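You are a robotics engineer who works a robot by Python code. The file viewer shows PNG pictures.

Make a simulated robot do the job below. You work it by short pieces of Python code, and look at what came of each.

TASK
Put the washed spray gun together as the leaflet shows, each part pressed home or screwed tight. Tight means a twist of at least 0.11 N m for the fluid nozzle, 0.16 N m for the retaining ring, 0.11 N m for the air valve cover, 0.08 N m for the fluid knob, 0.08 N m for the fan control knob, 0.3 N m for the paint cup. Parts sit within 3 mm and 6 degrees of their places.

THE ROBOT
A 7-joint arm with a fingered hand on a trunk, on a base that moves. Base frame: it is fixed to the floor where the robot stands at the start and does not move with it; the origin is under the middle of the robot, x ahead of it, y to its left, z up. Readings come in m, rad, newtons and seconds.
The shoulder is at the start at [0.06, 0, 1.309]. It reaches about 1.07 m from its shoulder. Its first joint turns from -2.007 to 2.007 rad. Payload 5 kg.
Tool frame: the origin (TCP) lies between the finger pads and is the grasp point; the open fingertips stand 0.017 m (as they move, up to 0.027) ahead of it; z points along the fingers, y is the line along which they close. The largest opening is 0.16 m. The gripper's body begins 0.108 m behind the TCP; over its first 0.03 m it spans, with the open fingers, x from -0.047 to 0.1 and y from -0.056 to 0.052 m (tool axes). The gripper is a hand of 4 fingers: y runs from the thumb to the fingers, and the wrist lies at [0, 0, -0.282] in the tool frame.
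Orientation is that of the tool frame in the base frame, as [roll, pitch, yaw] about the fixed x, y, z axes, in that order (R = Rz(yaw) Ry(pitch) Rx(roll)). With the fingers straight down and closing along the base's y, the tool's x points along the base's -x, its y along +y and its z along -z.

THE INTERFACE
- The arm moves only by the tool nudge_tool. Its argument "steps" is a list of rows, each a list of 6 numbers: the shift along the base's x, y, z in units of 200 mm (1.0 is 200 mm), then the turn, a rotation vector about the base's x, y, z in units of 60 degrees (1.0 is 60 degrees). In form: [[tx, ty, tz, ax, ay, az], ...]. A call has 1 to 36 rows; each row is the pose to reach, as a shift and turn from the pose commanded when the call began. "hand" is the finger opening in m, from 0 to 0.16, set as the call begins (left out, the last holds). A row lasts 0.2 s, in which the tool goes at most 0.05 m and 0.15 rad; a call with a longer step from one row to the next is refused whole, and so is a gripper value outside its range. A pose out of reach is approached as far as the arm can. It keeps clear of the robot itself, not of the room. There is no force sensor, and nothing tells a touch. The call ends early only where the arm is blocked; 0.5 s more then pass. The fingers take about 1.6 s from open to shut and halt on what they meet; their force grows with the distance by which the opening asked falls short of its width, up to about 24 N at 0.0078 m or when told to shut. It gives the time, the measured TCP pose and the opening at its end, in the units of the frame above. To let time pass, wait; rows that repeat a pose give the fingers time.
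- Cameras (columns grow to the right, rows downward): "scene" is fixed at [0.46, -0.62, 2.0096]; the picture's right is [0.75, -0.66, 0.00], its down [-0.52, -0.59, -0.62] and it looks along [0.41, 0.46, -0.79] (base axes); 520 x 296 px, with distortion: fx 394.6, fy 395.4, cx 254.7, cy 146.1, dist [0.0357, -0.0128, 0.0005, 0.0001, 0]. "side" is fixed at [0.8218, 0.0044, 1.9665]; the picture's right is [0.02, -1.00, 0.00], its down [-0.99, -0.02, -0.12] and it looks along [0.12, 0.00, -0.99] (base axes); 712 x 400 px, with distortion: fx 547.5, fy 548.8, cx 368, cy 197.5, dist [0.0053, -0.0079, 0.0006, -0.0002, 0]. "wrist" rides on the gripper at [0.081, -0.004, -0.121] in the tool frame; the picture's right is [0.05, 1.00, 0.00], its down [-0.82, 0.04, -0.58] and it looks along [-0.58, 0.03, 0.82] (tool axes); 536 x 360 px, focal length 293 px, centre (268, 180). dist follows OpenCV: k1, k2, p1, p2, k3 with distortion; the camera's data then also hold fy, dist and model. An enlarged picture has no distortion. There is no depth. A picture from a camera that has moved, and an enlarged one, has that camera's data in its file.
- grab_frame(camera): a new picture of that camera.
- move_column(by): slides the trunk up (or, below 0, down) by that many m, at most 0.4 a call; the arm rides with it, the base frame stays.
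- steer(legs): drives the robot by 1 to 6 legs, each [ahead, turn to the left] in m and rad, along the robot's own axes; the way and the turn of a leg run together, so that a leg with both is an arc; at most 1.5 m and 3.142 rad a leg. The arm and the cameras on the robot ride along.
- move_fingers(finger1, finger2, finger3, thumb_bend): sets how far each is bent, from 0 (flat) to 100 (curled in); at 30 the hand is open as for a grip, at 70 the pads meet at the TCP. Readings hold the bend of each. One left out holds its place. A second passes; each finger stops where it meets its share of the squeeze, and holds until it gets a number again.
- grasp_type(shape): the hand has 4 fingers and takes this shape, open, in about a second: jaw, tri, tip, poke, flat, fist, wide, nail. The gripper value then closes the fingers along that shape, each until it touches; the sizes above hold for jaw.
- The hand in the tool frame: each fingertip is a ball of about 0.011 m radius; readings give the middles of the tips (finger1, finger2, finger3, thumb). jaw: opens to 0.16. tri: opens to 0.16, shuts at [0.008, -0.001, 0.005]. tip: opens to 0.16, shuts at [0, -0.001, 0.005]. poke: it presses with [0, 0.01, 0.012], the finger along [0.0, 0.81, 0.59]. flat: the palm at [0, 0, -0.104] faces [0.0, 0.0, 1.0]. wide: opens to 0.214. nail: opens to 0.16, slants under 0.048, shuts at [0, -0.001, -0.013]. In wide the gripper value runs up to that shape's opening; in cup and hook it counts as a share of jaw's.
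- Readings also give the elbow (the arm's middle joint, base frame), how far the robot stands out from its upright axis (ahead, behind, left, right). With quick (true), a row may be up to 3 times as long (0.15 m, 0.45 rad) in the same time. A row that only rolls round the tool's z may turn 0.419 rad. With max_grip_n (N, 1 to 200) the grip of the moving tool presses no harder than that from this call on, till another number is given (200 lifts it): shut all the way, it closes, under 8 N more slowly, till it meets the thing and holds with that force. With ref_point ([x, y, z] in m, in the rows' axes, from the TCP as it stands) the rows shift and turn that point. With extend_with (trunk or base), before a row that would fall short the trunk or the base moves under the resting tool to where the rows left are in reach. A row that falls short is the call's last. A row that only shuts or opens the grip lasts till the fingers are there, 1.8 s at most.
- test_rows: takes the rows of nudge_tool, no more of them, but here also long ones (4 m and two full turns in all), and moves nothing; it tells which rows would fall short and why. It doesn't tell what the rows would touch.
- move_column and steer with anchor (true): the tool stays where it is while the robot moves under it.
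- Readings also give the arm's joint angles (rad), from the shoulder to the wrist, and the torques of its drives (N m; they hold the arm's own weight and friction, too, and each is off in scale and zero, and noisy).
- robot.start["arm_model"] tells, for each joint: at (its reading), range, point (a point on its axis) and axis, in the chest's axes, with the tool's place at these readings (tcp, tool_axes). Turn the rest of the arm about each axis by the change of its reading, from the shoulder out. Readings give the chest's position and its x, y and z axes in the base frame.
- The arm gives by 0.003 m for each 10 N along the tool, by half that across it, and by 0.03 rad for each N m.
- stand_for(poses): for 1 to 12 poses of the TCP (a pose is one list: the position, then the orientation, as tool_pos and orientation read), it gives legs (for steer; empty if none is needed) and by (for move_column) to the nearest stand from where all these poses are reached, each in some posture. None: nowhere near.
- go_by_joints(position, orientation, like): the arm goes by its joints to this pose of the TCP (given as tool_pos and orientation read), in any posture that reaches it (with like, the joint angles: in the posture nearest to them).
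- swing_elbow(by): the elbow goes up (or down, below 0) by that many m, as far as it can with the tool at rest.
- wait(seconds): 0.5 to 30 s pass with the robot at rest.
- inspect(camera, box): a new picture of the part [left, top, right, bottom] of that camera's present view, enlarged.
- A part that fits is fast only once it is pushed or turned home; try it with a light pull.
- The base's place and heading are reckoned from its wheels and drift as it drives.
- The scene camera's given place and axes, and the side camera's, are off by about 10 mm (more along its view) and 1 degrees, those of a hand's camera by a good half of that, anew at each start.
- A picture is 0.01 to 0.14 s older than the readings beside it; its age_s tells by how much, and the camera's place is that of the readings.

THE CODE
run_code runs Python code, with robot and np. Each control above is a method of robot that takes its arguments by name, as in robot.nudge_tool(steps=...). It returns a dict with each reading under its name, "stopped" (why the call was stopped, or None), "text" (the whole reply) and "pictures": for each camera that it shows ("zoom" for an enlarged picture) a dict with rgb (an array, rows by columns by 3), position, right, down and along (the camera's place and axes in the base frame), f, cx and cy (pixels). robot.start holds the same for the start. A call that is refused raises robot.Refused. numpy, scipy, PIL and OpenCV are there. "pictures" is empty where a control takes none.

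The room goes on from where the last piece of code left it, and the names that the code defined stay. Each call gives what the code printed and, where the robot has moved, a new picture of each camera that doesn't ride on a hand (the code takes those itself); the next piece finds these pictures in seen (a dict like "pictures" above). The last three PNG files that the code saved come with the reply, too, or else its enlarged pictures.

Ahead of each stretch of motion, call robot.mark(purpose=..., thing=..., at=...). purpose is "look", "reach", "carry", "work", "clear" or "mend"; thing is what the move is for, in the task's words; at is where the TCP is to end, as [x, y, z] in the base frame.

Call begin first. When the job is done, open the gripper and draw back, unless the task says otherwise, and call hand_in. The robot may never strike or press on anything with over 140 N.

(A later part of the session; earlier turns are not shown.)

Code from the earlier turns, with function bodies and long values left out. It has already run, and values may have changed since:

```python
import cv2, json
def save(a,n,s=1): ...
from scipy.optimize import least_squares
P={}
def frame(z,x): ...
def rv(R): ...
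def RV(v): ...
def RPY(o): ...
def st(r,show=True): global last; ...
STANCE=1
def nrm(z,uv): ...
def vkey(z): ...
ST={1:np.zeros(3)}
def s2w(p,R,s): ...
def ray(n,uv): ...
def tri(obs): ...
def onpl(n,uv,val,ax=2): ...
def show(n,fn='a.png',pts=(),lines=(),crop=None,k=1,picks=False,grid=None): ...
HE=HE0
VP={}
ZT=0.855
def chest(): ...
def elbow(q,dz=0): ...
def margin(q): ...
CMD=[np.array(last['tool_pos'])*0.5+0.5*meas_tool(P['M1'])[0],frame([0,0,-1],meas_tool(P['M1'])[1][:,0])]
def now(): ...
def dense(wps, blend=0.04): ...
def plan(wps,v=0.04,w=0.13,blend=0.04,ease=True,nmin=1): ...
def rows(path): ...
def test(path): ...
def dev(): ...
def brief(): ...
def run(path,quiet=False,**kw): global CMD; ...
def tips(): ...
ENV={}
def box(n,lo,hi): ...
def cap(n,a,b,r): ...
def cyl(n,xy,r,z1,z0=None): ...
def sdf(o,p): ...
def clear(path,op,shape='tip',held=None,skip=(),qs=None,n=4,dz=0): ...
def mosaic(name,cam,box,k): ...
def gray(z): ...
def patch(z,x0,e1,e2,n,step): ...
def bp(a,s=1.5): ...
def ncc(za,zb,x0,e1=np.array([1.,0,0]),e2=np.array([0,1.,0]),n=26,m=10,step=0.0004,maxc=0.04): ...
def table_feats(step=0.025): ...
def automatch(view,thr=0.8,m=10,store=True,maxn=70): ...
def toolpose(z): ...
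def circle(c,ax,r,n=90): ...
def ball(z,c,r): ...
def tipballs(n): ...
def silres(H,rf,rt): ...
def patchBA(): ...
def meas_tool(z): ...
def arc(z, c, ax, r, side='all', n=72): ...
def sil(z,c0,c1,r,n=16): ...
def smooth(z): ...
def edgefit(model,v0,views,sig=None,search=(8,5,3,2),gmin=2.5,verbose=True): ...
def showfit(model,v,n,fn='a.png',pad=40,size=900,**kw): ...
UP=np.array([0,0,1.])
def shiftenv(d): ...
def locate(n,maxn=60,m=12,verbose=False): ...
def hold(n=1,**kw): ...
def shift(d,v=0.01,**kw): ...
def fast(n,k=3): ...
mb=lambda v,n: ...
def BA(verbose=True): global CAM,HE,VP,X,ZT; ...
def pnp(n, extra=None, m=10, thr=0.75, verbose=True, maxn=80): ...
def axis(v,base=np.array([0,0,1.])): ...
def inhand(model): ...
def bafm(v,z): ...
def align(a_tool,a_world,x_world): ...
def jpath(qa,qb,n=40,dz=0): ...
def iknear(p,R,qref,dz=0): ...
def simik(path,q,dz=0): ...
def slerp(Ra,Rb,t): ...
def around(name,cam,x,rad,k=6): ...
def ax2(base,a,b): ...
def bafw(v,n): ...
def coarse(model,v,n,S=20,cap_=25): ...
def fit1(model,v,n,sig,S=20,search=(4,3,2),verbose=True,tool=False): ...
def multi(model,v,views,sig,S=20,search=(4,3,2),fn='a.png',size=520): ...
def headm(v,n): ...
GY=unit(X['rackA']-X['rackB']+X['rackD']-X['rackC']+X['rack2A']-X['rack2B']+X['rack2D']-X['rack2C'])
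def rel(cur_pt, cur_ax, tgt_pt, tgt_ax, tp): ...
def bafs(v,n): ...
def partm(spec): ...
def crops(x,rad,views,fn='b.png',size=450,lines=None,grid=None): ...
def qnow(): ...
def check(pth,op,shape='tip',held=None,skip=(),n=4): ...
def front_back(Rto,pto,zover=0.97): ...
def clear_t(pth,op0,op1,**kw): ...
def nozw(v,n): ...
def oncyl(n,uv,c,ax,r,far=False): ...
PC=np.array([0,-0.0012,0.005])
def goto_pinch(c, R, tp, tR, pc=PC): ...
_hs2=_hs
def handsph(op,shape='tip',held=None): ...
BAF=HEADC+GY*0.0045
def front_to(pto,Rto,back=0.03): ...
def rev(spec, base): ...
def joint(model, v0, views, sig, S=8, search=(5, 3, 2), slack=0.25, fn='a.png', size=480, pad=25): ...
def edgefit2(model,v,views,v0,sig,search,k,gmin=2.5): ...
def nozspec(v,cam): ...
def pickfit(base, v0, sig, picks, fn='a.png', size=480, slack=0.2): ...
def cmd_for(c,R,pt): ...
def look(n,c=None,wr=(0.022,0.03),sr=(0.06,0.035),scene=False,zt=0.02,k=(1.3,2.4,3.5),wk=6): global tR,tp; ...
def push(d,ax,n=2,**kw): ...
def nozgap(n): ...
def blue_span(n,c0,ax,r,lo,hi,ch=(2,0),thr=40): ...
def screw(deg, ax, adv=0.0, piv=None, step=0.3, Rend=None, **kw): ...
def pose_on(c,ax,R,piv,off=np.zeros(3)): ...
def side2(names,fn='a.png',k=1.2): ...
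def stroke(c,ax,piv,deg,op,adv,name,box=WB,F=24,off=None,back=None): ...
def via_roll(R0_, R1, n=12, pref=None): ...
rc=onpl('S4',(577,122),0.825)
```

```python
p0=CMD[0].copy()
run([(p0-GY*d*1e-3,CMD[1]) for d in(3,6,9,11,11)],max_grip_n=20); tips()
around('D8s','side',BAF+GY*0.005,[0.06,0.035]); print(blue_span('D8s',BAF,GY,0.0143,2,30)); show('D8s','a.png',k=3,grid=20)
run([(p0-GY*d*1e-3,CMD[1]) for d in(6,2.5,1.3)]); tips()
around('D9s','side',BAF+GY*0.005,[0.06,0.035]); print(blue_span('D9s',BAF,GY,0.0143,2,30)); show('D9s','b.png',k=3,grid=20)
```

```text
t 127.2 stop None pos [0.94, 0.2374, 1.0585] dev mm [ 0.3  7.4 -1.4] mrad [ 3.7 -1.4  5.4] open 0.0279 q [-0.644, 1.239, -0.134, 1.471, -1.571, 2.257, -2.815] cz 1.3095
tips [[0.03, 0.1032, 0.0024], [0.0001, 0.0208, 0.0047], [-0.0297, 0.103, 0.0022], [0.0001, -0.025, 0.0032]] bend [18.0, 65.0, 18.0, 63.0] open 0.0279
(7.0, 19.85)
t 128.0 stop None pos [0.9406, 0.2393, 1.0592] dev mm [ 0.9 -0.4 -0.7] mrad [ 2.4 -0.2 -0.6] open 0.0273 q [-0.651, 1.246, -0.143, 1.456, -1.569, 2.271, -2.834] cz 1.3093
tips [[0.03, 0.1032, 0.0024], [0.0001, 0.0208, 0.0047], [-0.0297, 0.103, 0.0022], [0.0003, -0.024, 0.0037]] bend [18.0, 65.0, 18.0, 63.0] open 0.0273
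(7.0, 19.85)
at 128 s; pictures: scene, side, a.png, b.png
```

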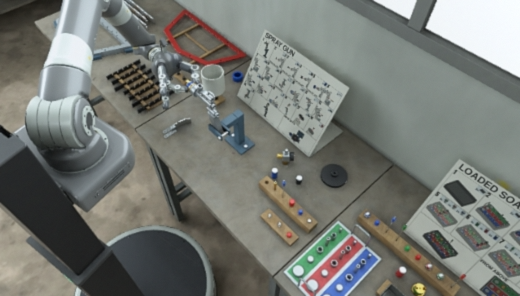

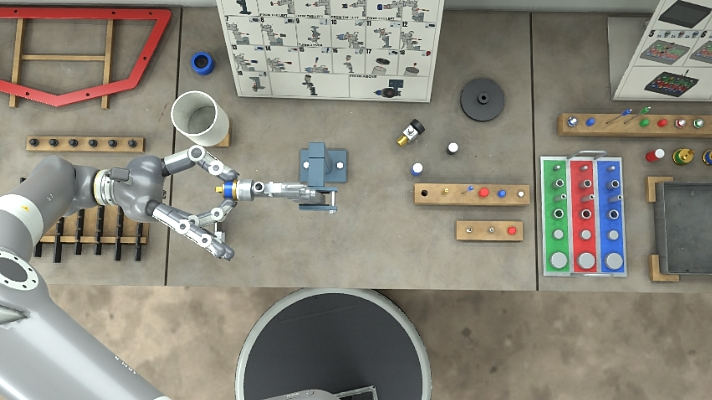

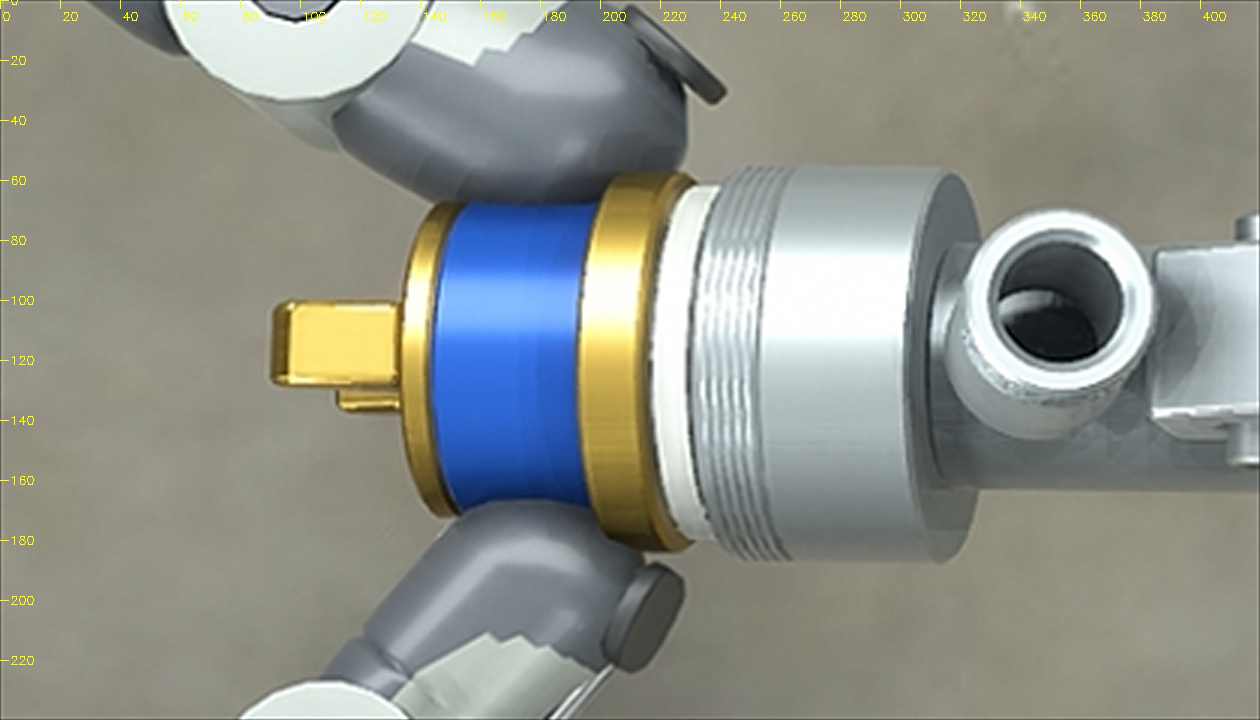

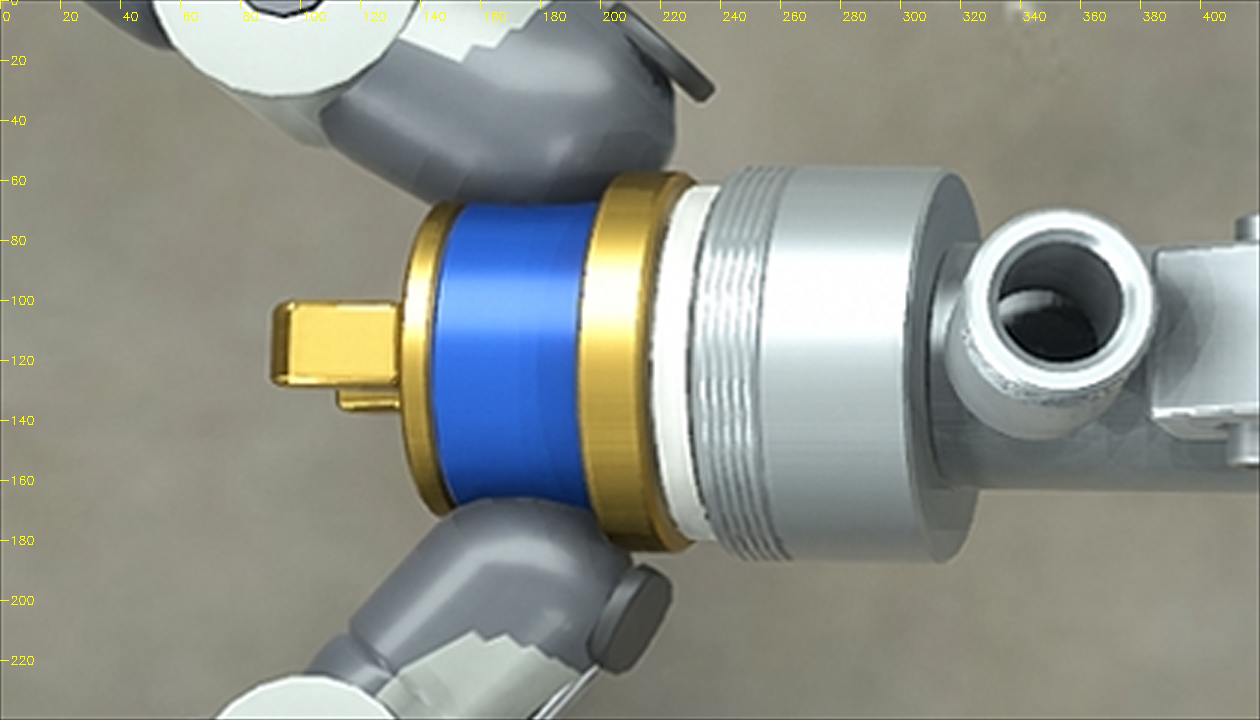

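```python
robot.mark(purpose='clear',thing='air cap',at=[0.94,0.285,1.06])
run([(CMD[0]-GY*0.001,CMD[1])],hand=0.05,quiet=True)
run(plan([(CMD[0]+GY*0.047,CMD[1])],v=0.02)); tips()
around('D10s','side',BAF+GY*0.005,[0.06,0.035]); print(blue_span('D10s',BAF,GY,0.0143,2,30)); show('D10s','a.png',k=3,grid=20)
cap('aircap_in',BAF+GY*0.0,BAF+GY*0.02,0.018)
xr,e=tri([('Rs',(382/3,377/3)),('Rc',(405/5,419/5))]); print('ring',xr,e)
def ringm(v,n): c=v[:3]/1000; return [arc(n,c,UP,v[3]/1000),arc(n,c-UP*0.001,UP,v[4]/1000,(110,250)),arc(n,np.r_[c[:2],ZT],UP,v[4]/1000,(-60,60))]
vr=joint(ringm,np.r_[xr*1000,16,22.7],['Rs','Rc'],[2,2,2,1,1],S=0,search=(3,2),fn='b.png')
xcup,e=tri([('S4',(524,493)),('CC',(267/2,172/2))]); print('cup',xcup,e)
def cupm(v,n): c=v[:3]/1000; return [arc(n,c,UP,v[3]/1000,(100,260))]+sil(n,c-UP*0.005,c-UP*0.04,v[3]/1000)
vcup=joint(cupm,np.r_[xcup*1000,44],['SC','CC'],[2,2,2,2],S=0,search=(5,3,2),fn='c.png')
la=onpl('CC',(566/2,452/2),ZT); print('leaflet corner',la,tri([('CC',(566/2,452/2)),('S4',(843,373))]))
p_,d_=ray('CC',(742/2,0)); print(p_+d_*(la[1]-p_[1])/d_[1],ENV['leaflet'])
print('red frame',[onpl('S4',uv,0.82) for uv in[(256,0),(115,295),(88,315)]])
```

```text
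t 130.3 stop None pos [0.9395, 0.2878, 1.0584] dev mm [ 0.1  2.1 -1.5] mrad [ 2.5 -2.2  0.4] open 0.0487 q [-0.724, 1.299, -0.183, 1.314, -1.597, 2.4, -2.993] cz 1.3077
tips [[0.0297, 0.1243, -0.0148], [0.0, 0.0347, 0.0065], [-0.0302, 0.1238, -0.0145], [-0.0003, -0.038, 0.0039]] bend [2.0, 58.0, 2.0, 58.0] open 0.0487
(7.05, 19.85)
ring [1.2529 0.371  0.8231] [0.08 0.15]
fit [1252.8   371.    823.23   15.36   22.17] slack [ 0.03  0.09  0.11 -0.04] inl [(116, 124), (121, 124)] sd [0.23 0.22 0.3  0.05 0.08]
cup [1.1008 0.336  0.9554] [0.21 0.15]
fit [1100.32  335.49  956.36   43.96] slack [ 0.02  0.06  0.07 -0.13] inl [(64, 64), (64, 64)] sd [0.36 0.43 0.85 0.06]
leaflet corner [1.1858 0.2952 0.8   ] (array([1.182 , 0.291 , 0.8058]), array([0.31, 0.44]))
[1.2693 0.2952 0.9565] ('o', array([1.1881, 0.2954, 0.7975]), array([[ 0.5015,  0.    ,  0.8651],
       [ 0.    , -1.    ,  0.    ],
       [ 0.8651,  0.    , -0.5015]]), array([0.3042, 0.4244, 0.02  ]))
red frame [array([1.2899, 0.4706, 0.82  ]), array([1.1969, 0.5065, 0.82  ]), array([1.1906, 0.5141, 0.82  ])]
at 130 s; pictures: scene, side, a.png, b.png, c.png
```

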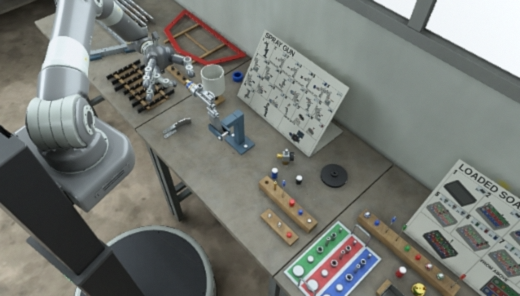

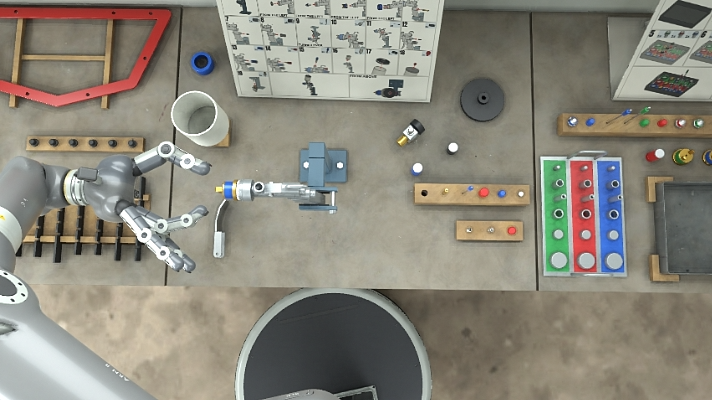

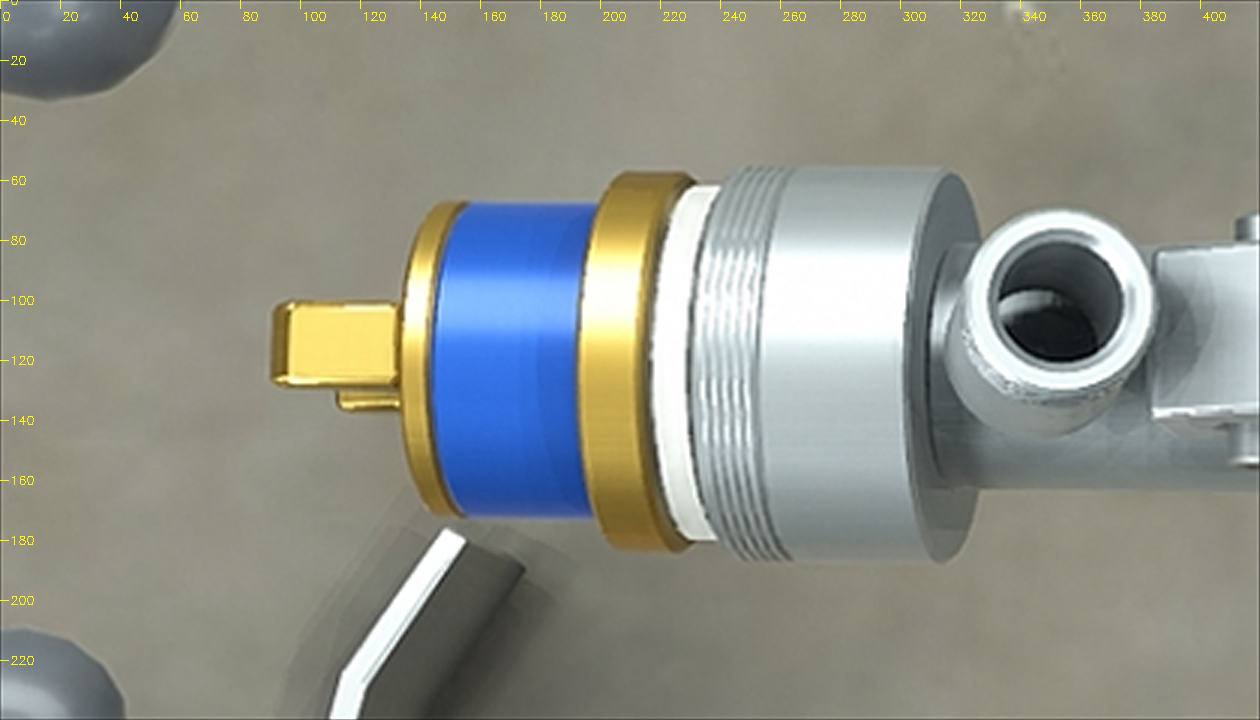

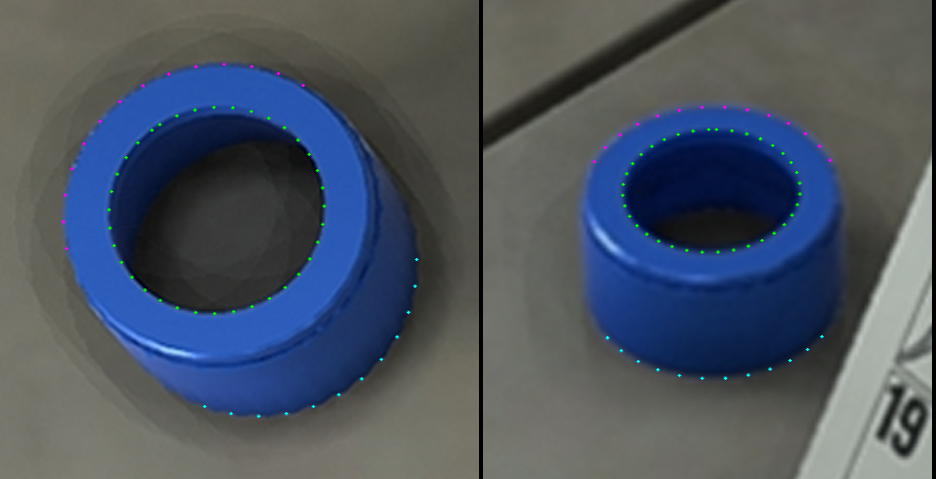

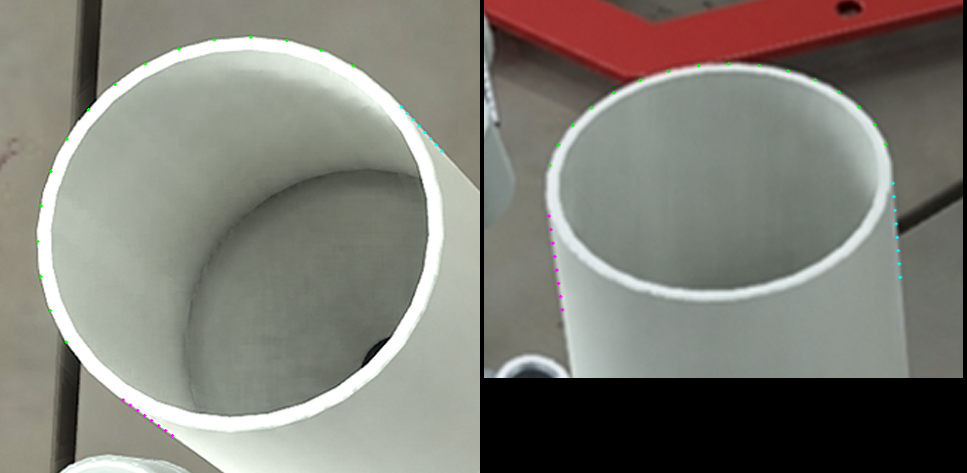

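```python
xr=vr[:3]/1000; xcup=vcup[:3]/1000
cyl('cup',xcup,0.0445,0.957);cyl('ring',xr,0.0225,0.8235); box('bench2',[0.8,0.47,ZT],[1.4,0.9,0.83])
ENV['leaflet']=('o',np.array([1.181,0.294,0.80]),ENV['leaflet'][2],ENV['leaflet'][3])
def drive(legs,**kw):
    global STANCE,CMD
    b0=chest(); d0=dev(); r=st(robot.steer(legs=legs,**kw),False); print(r['text'].split('clock')[0],r['stopped'],r['robot x, y, heading'])
    b1=chest(); yaw=np.arctan2(*(b1[1][:2,0])[::-1])-np.arctan2(*(b0[1][:2,0])[::-1]); Q=RV([0,0,yaw])
    if not kw.get('anchor'):
        p,R=now(); CMD=[p-Q@d0[0]/1000,Q@CMD[1]]
    ST[STANCE+1]=ST[STANCE].copy(); STANCE+=1; brief()
robot.mark(purpose='reach',thing='retaining ring',at=[1.253,0.371,0.82])
drive([[0.06,0]])
st(robot.grasp_type(shape='jaw'),False)
fast('E0'); PS=(3,8); tp,tR=pnp('E0',m=16); PS=(0.45,0.8)
```

```text
None [0.5224, 0.1105, 0.229]
t 131.7 stop None pos [0.9988, 0.2999, 1.0598] dev mm [ 0.1  2.1 -1.5] mrad [1.4 0.9 0.4] open 0.0487 q [-0.724, 1.299, -0.185, 1.314, -1.597, 2.4, -2.997] cz 1.3083
E0 matches 80 vis-meas [-0.66  0.4   0.57 -0.19 -0.63  1.9 ] vis-cmd [-0.36  2.45 -1.61] [ 1.1 -0.4  1.1]
at 133 s; pictures: scene, side, 945_zoom.png, 946_zoom.png, 947_zoom.png
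```

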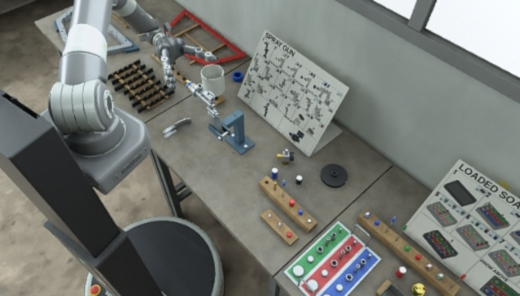

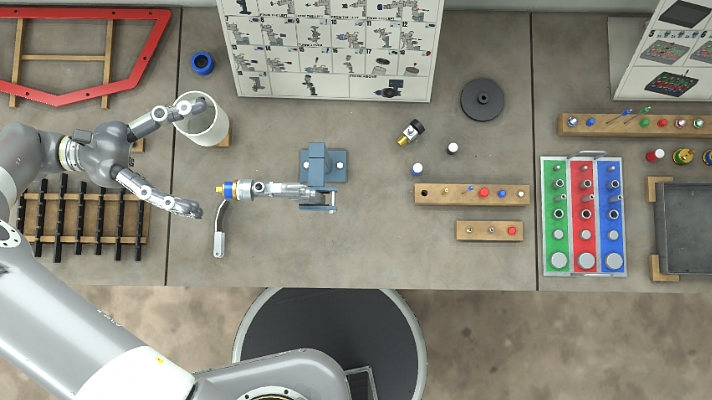

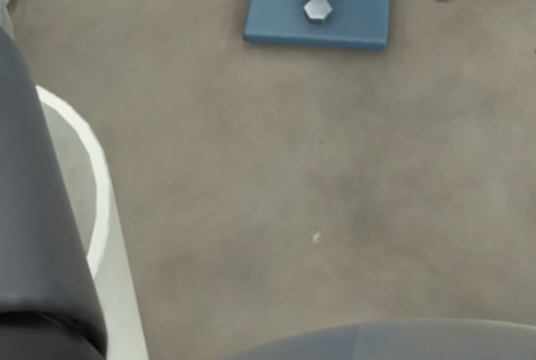

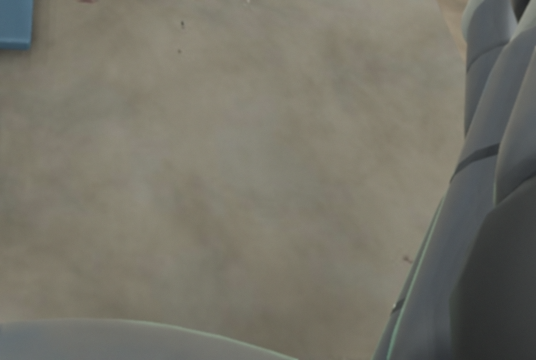

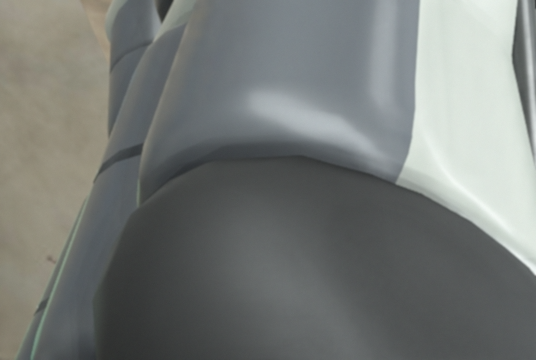

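```python
def now(): return s2w(np.array(last['tool_pos']),RPY(last['orientation']),STANCE)
def chest():
    A=np.array(last['chest axes']).T; U,_,V=np.linalg.svd(A); return s2w(np.array(last['chest position']),U@V,STANCE)
def rows(path):
    out=[];prev=np.zeros(3); Q=RV([0,0,-ST[STANCE][2]])
    for p,R in path:
        w=rv(R@CMD[1].T); a=np.linalg.norm(w)
        if a>1e-6:
            alt=w*(1-2*np.pi/a)
            if np.linalg.norm(alt-prev)<np.linalg.norm(w-prev): w=alt
        prev=w; out.append([float(round(x,6)) for x in np.r_[Q@(p-CMD[0])/0.2,Q@w/(np.pi/3)]])
    return out
def pnp(n,extra=None,m=10,thr=0.75,verbose=True,maxn=80,ps=(0.45,0.8)):
    z=P[n]; VP.pop(vkey(z),None); mp,mR=s2w(*meas_tool(z),z['stance']); cnt=0; v=np.zeros(6)
    def pose(v): R=RV(v[3:]/1000)@mR; return mp+v[:3]/1000+R@HE[0],R@HE[1]
    for mm in(m,5):
        o=automatch(n,thr=thr,m=mm,store=False,maxn=maxn); XX=[a[2] for a in o]; UV=[a[3] for a in o]
        if extra: XX+=[a[0] for a in extra]; UV+=[a[1] for a in extra]
        cnt=len(XX)
        if cnt<3 and not extra: break
        XX=np.array(XX); NN=np.array([nrm(z,u)[:2] for u in UV])
        def e_(v): p,R=pose(v); c=(XX-p)@R; return ((c[:,:2]/c[:,2:]-NN)*z['f']).ravel()
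        if mm==m: v=least_squares(lambda v:np.r_[e_(v),v[:3]/max(2,ps[0]),v[3:]/max(4,ps[1])],v,loss='soft_l1').x
        def f(v): e=e_(v)/0.4; return np.r_[np.sign(e)*np.sqrt(4*np.log1p(e*e/4)),v[:3]/ps[0],v[3:]/ps[1]]
        v=least_squares(f,v).x; VP[vkey(z)]=pose(v)
    tp,tR=toolpose(n); z['vm']=v
    if verbose: print(n,'matches',cnt,'vis-meas',v.round(2),'vis-cmd',((tp-CMD[0])*1000).round(2),(rv(tR@CMD[1].T)*1000).round(1))
    return tp,tR
def restance(n,w=1.0):
    # fold a view's left-over x, y and heading into the base drift
    global CMD
    z=P[n]; tp,tR=toolpose(n); mp,mR=meas_tool(z); s=z['stance']; old=ST[s].copy()
    yaw=old[2]+w*rv(tR@s2w(mp,mR,s)[1].T)[2]; tgt=s2w(mp,mR,s)[0]*(1-w)+w*tp; ST[s]=np.array([0,0,yaw]); ST[s][:2]=(tgt-s2w(mp,mR,s)[0])[:2]
    if s==STANCE:
        c=np.array([0.95,0.1,0]); Qo=RV([0,0,old[2]]); CMD=list(s2w(Qo.T@(CMD[0]-c-[old[0],old[1],0])+c,Qo.T@CMD[1],s))
    print('ST',ST[s]*1000)
def fast(n,k=3):
    o=mosaic(n,'wrist',[0,0,536,360],k); save(cv2.resize(o['rgb'],(402,270),interpolation=cv2.INTER_AREA),'z.png'); return o
restance('E0',0.7)
RR=frame([0,0,-1],[-0.75,0.66,0]); f,roll=via_roll(CMD[1],RR,pref=2); print(roll)
pr=xr+[0,0,0.035]
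wp=[([1.05,0.35,1.06],f(0.3,0.3)),([1.17,0.39,1.04],f(0.8,0.8)),([1.245,0.385,0.97],RR),(pr+[0,0.002,0.03],RR),(pr,RR)]
pth=plan(wp,v=0.04,w=0.14,blend=0.07); check(pth+[(xr-[0,0,0.003],RR)],0.062,'jaw',n=7); print(clear_t(pth,0.16,0.062,shape='jaw'))
```

```text
ST [-0.1953  0.2157  1.3329]
2.3352440907275853
25 every row is in reach ik 0.0 minmargin [1.25 1.26 2.23 0.82 1.28 0.47 0.06] qend [ 0.01  1.44  0.32  0.85 -0.7   1.05 -0.61]
   [('table', 'thumb', 24, 4), ('ring', 'f2', 24, 9), ('leaflet', 'thumb', 24, 23), ('aircap_in', 'f2', 0, 31), ('bench2', 'f1', 24, 34), ('cup', 'f3', 8, 44), ('nozzle_in', 'f2', 0, 48)]
[(24, 'ring', 'f2', 23), (30, 'leaflet', 'backbox', 22), (35, 'leaflet', 'backbox', 21)]
at 133 s; pictures: scene, side
```

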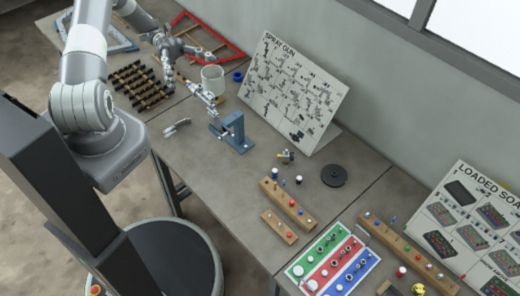

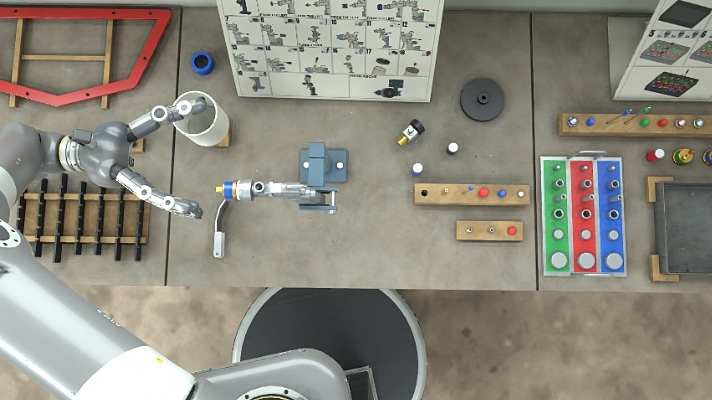

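```python
import inspect as _i
around('rs','side',xr,[0.05,0.04]); around('rc','scene',xr,[0.05,0.04]); show('rs','a.png',k=3); show('rc','b.png',k=4)
around('gc','scene',[0.96,0.2,1.0],[0.25,0.2]); show('gc','c.png',k=1)
print(check(pth,0.062,'jaw'))
print([ (p.round(3)) for p,R in pth[::3]])
print({k:ENV[k] for k in ['ring','cup','tray','bench2','leaflet','trigger']})
```

```text
24 every row is in reach ik 0.0 minmargin [1.25 1.3  2.23 0.89 1.28 0.47 0.06] qend [ 0.03  1.36  0.33  0.92 -0.7   1.07 -0.6 ]
   [('ring', 'f2', 23, 24), ('leaflet', 'thumb', 23, 29), ('aircap_in', 'f2', 0, 31), ('table', 'thumb', 23, 42)]
True
[array([1.002, 0.302, 1.061]), array([1.028, 0.328, 1.061]), array([1.056, 0.352, 1.059]), array([1.092, 0.364, 1.053]), array([1.128, 0.376, 1.047]), array([1.165, 0.388, 1.04 ]), array([1.218, 0.387, 0.995]), array([1.251, 0.375, 0.9  ])]
{'ring': ('v', array([1.2528, 0.371 ]), 0.0225, np.float64(0.7000007390983644), 0.8235), 'cup': ('v', array([1.1003, 0.3355]), 0.0445, np.float64(0.7000007390983644), 0.957), 'tray': ('b', array([ 0.7945, -0.551 ,  0.7975]), array([ 1.0645, -0.361 ,  0.883 ])), 'bench2': ('b', array([0.8 , 0.47, 0.8 ]), array([1.4 , 0.9 , 0.83])), 'leaflet': ('o', array([1.181, 0.294, 0.8  ]), array([[ 0.5015,  0.    ,  0.8651],
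       [ 0.    , -1.    ,  0.    ],
       [ 0.8651,  0.    , -0.5015]]), array([0.3042, 0.4244, 0.02  ])), 'trigger': ('b', array([0.8275, 0.294 , 0.7975]), array([0.9565, 0.329 , 0.828 ]))}
at 133 s; pictures: scene, side, a.png, b.png, c.png
```

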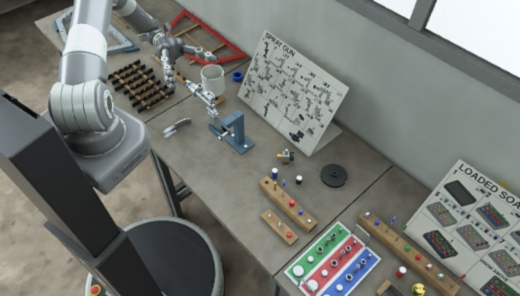

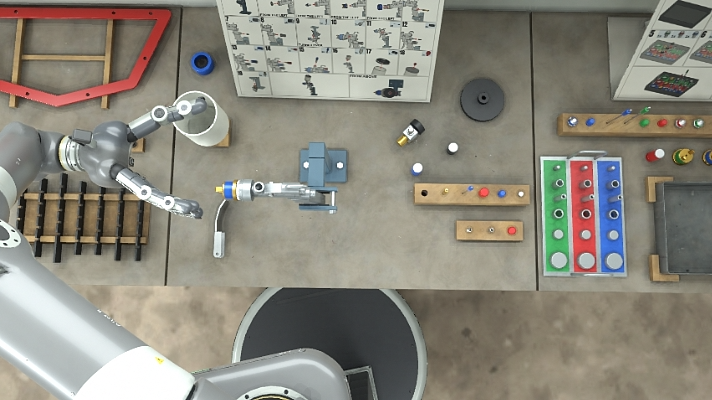

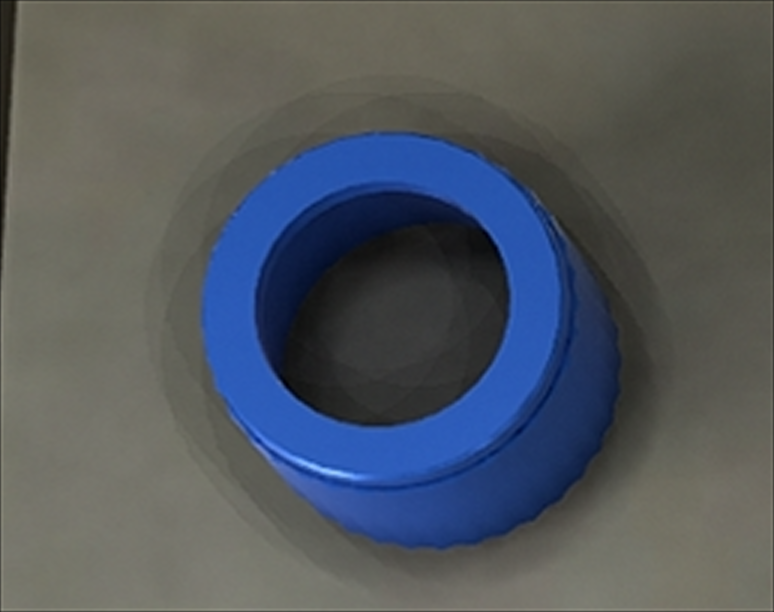

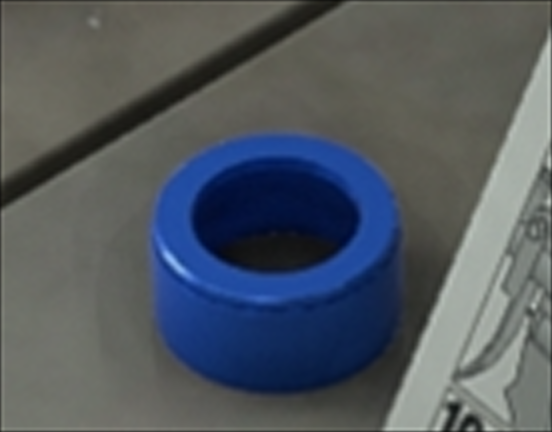

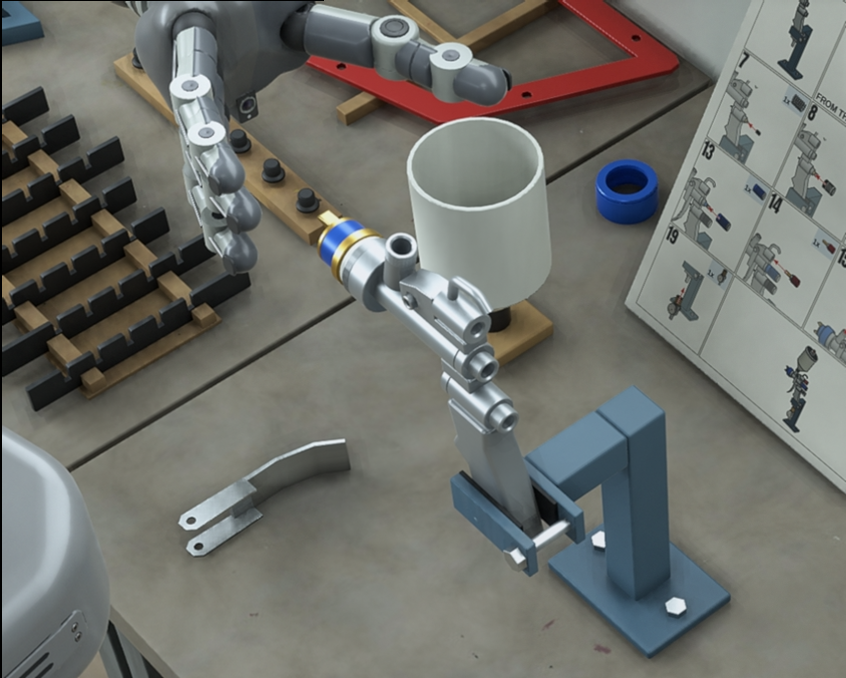

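```python
robot.mark(purpose='reach',thing='retaining ring',at=[1.2528,0.371,0.82])
run(pth,hand=0.062)
look('R1',c=xr,wr=(0.04,0.04),sr=(0.07,0.05),scene=True,k=(0.8,2,3))
show('R1','c.png',k=0.6); tips()
```

```text
t 137.8 stop None pos [1.2525, 0.372, 0.8567] dev mm [-0.9  1.6 -1.5] mrad [-3.1 -2.6 -2.6] open 0.0615 q [0.01, 1.361, 0.302, 0.918, -0.668, 1.061, -0.606] cz 1.3074
R1 matches 3 vis-meas [ 0.03  0.24  0.38 -0.09  0.15 -0.44] vis-cmd [-0.32  2.37 -1.35] [-2.  -1.6 -2.4]
tips [[0.0296, 0.0415, 0.0051], [0.0002, 0.0409, 0.006], [-0.0298, 0.0411, 0.0062], [-0.0003, -0.0427, 0.0048]] bend [55.0, 55.0, 55.0, 55.0] open 0.0615
at 138 s; pictures: scene, side, a.png, b.png, c.png
```

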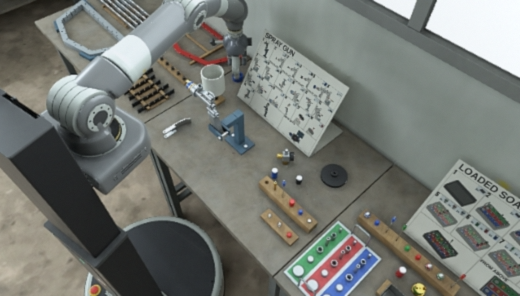

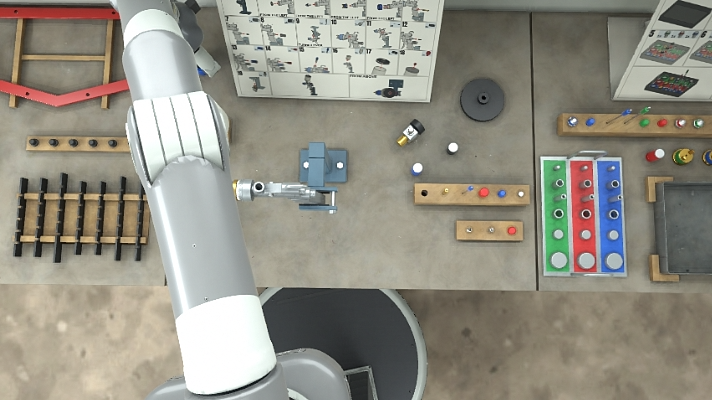

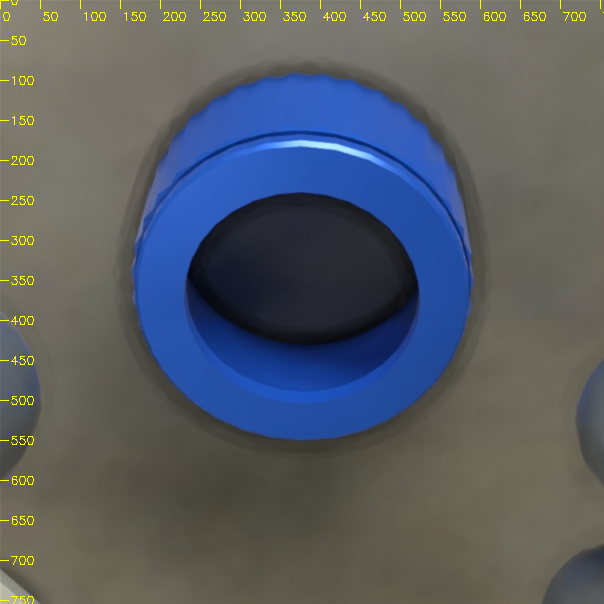

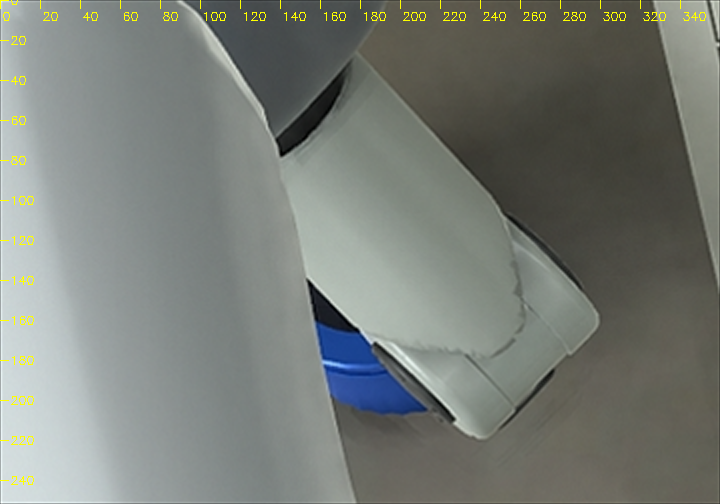

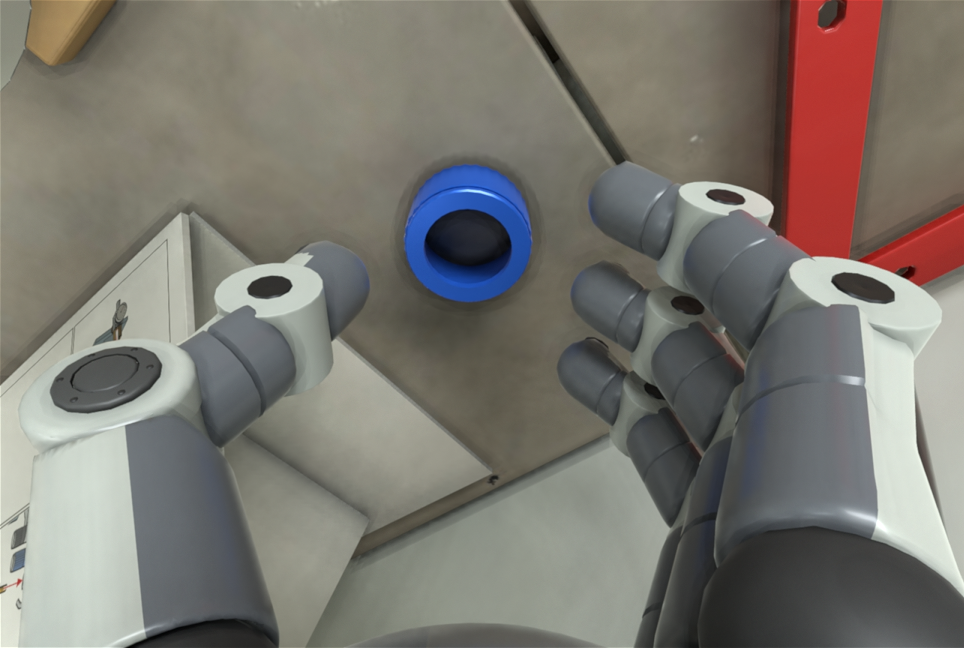

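```python
pk={'R1z':(0.8,[(lambda v:('a',0,v[5]),[(302,192),(185,292),(419,295),(302,403)]),
 (lambda v:('a',v[7],v[6]),[(302,73),(230,92),(375,90),(185,128),(420,128)]),
 (lambda v:('a',0.7,v[8]),[(302,440),(200,404),(410,402)])]),
 'rs':(3,[(lambda v:('a',0,v[5]),[(382,184),(254,305),(511,305),(382,427)]),(lambda v:('a',v[7],v[6]),[(440,547),(540,520),(620,370),(595,460)]),(lambda v:('a',0.7,v[8]),[(382,132),(202,310),(250,187)])]),
 'rc':(4,[(lambda v:('a',0,v[5]),[(276,156),(192,214),(360,214),(276,270)]),(lambda v:('a',v[7],v[6]),[(276,392),(200,368),(360,365)])])}
v=pickfit(UP,np.r_[xr*1000,0,0,15.3,22.2,23.2,22],[5,5,5,1,1,2,2,3,2],pk,slack=1)
print(v[2]-v[7], ZT)
```

```text
fit [1252.94  370.98  822.88    0.06    0.28   15.41   21.76   24.96   21.75] sd [0.43 0.39 0.74 0.99 1.   0.07 0.21 0.56 0.13] slack [-0.11 -0.08 -0.15 -0.17  0.13 -1.55] 
 res [ 0.3 -1.  -0.1  1.1  0.9 -0.4  0.6  0.4 -2.7  2.7 -1.1 -1.3 -0.9  0.1  0.6  0.3 -0.6  0.8  0.3  0.1  0.5  0.5  1.8 -1.8 -0.3 -0.2  0.7 -0.4 -1.1 -1.3]
797.92010872902 0.8000007390983643
at 138 s; pictures: a.png
```

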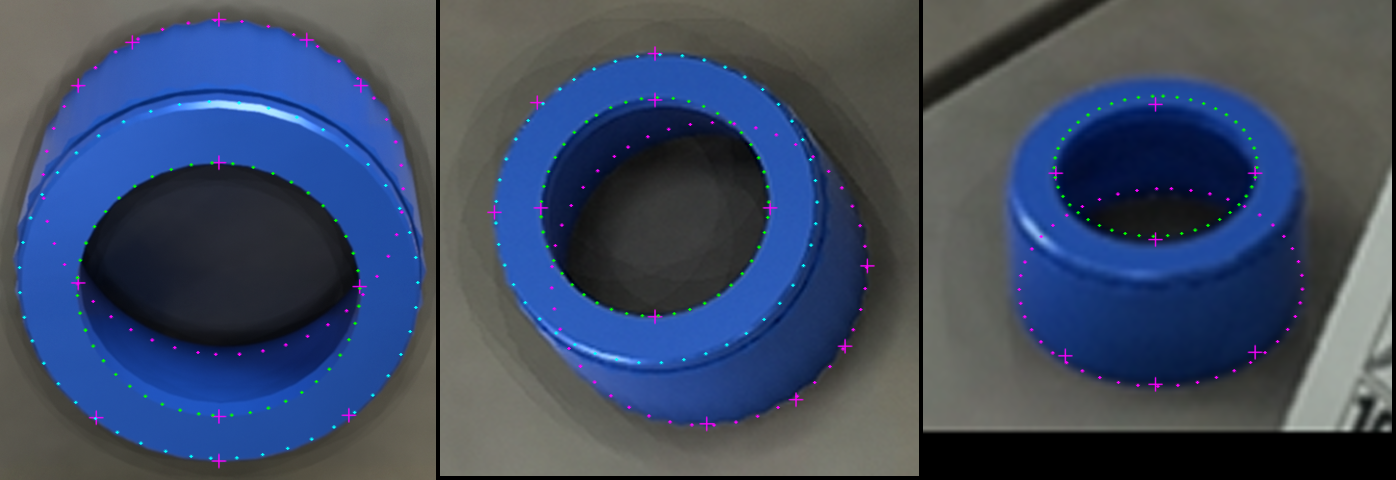

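```python
xr=np.array([1.2529,0.371,0.824])
c=np.array([xr[0],xr[1],0.8163]); w=rv(tR@CMD[1].T); Rg=RV(-0.7*w)@CMD[1]
pg=goto_pinch(c,RR,tp,tR)
run(plan([(pg+[0,0,0.012],Rg),(pg,Rg)],v=0.02))
fast('R2'); tp,tR=pnp('R2'); around('R2z','wrist',xr,(0.05,0.04)); show('R2z','a.png',k=0.7,lines=[circle(xr,UP,0.0154),circle(xr*[1,1,0]+[0,0,ZT],UP,0.022)])
print('pinch',tp+tR@PC, rv(tR@RR.T)*1000)
```

```text
t 138.9 stop None pos [1.2531, 0.3709, 0.82] dev mm [-1.5  2.  -2.6] mrad [-3.2 -2.3 -4.3] open 0.0615 q [0.002, 1.442, 0.295, 0.848, -0.665, 1.045, -0.613] cz 1.3074
R2 matches 1 vis-meas [0. 0. 0. 0. 0. 0.] vis-cmd [-1.74  1.61 -2.42] [-3.8 -1.7 -3. ]
pinch [1.2515 0.3702 0.8152] [-2.3988 -0.5805 -1.3293]
at 139 s; pictures: scene, side, z.png, a.png
```

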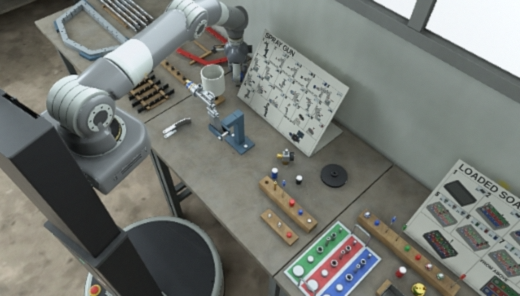

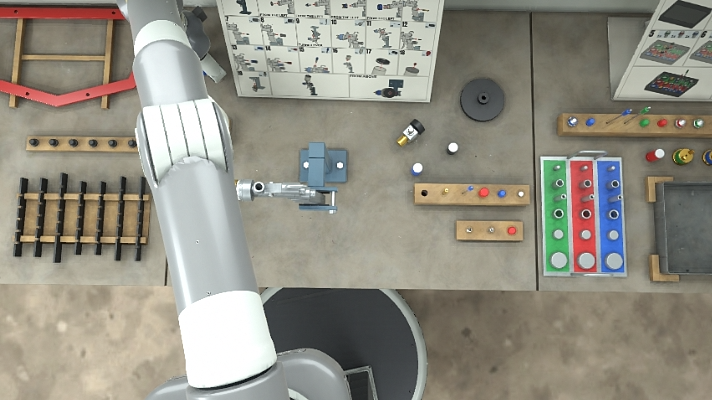

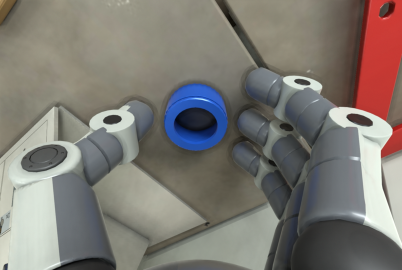

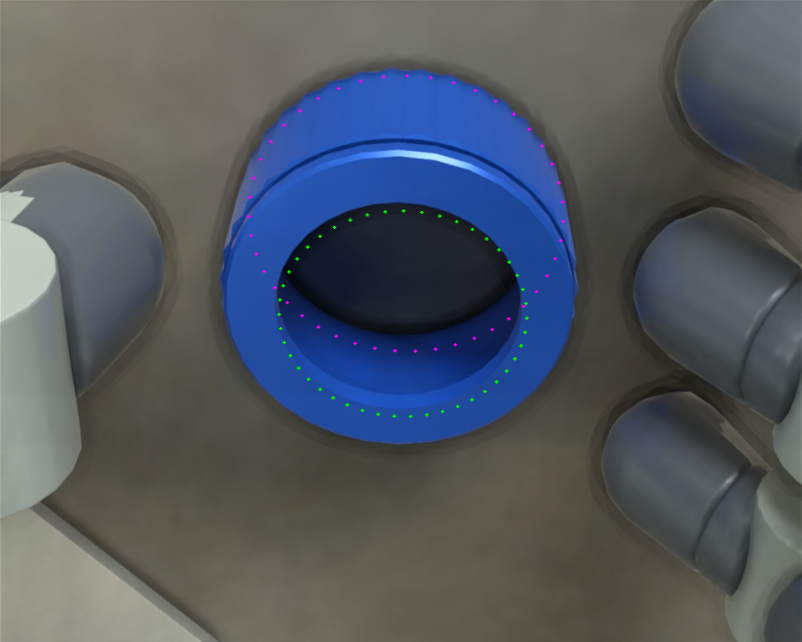

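```python
hold(1,hand=0.0,max_grip_n=20); tips()
around('R3z','wrist',xr,(0.05,0.04)); show('R3z','a.png',k=0.7); tips()
```

```text
t 140.4 stop None pos [1.2548, 0.3707, 0.8206] dev mm [ 0.2  1.8 -2. ] mrad [-3.6 -4.5 -4.3] open 0.037 q [0.002, 1.44, 0.297, 0.85, -0.665, 1.044, -0.611] cz 1.3074
tips [[0.0298, 0.0231, 0.0057], [0.0005, 0.032, 0.0062], [-0.03, 0.0231, 0.0052], [-0.0001, -0.035, 0.0037]] bend [64.0, 59.0, 64.0, 59.0] open 0.037
tips [[0.0298, 0.0231, 0.0057], [0.0005, 0.032, 0.0062], [-0.03, 0.0231, 0.0052], [-0.0001, -0.035, 0.0037]] bend [64.0, 59.0, 64.0, 59.0] open 0.037
at 140 s; pictures: scene, side, a.png
```

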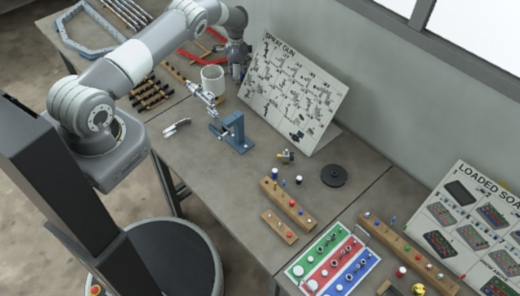

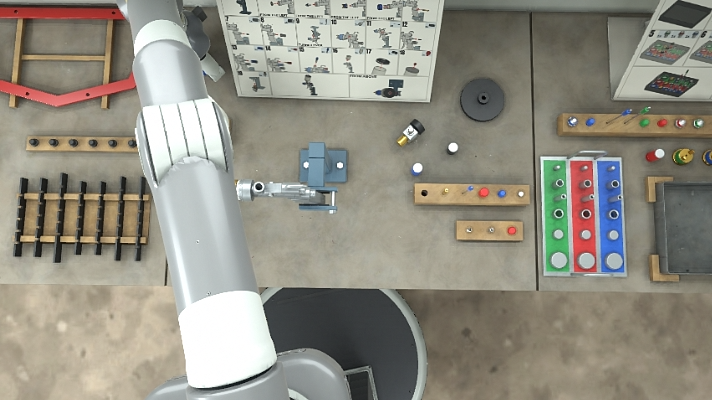

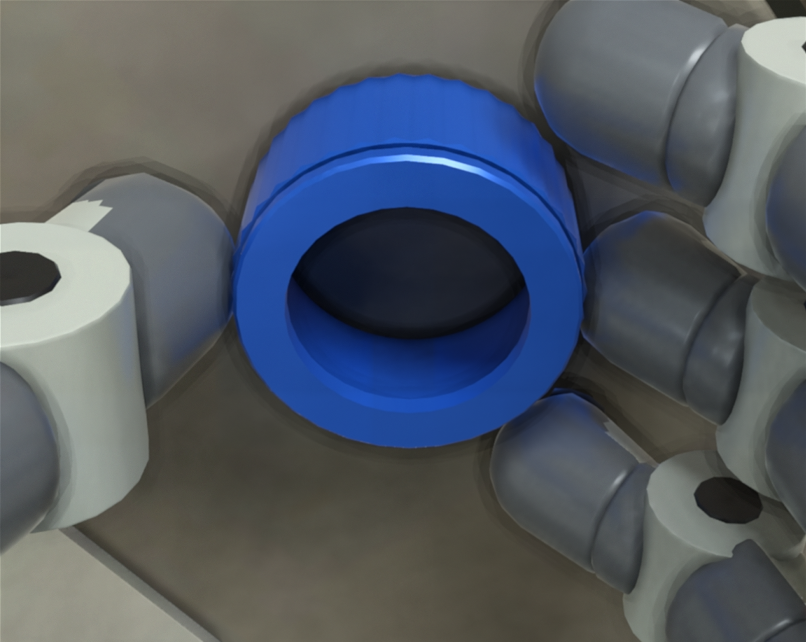

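```python
ENV.pop('ring',None)
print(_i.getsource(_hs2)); 
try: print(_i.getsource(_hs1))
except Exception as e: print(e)
RA=frame(-GY,[-np.sin(0.2),0,np.cos(0.2)])
tgtA=BAF+GY*0.043   # open end of ring
pA=tgtA+GY*0.021
f,roll=via_roll(CMD[1],RA); print(roll)
for pref in (roll,):
    f,_=via_roll(CMD[1],RA,pref=pref)
    wps=[(CMD[0]+[0,0,0.04],f(0)),(np.array([1.245,0.385,0.97]),f(0.05)),(np.array([1.17,0.39,1.045]),f(0.35)),(np.array([1.05,0.35,1.065]),f(0.75)),(pA+GY*0.025+[0.01,0,0],f(0.98)),(pA,RA)]
    pth=plan(wps,v=0.04,w=0.13,blend=0.04)
    check(pth,0.044,'jaw',held=[[0,0,0.009,0.026]])
print(pA)
```

```text
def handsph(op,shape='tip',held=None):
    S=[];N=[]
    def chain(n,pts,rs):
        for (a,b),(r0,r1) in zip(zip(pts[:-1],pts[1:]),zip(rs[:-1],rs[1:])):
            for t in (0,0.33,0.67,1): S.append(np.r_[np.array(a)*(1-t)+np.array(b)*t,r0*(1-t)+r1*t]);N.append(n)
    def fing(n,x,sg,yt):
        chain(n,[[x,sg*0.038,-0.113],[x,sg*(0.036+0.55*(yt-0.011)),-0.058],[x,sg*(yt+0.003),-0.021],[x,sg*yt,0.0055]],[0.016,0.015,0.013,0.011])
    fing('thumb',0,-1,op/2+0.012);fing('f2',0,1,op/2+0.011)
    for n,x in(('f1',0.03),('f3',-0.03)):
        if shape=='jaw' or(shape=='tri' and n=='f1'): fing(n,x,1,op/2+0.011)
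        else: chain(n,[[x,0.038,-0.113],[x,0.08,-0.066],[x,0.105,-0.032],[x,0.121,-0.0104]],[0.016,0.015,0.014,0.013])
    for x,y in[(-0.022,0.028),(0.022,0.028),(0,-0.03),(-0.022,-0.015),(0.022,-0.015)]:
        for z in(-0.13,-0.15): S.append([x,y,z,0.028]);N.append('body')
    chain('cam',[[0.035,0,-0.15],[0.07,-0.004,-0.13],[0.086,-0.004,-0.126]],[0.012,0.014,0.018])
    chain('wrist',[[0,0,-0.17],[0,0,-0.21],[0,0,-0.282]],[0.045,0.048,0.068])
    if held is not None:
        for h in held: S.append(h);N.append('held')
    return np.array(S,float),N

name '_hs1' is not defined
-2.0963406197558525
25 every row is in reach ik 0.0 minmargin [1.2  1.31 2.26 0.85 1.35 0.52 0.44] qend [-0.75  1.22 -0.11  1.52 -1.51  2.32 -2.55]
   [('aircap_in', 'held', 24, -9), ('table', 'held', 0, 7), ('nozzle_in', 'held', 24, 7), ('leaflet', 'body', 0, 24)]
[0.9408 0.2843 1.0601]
at 140 s; pictures: scene, side
```

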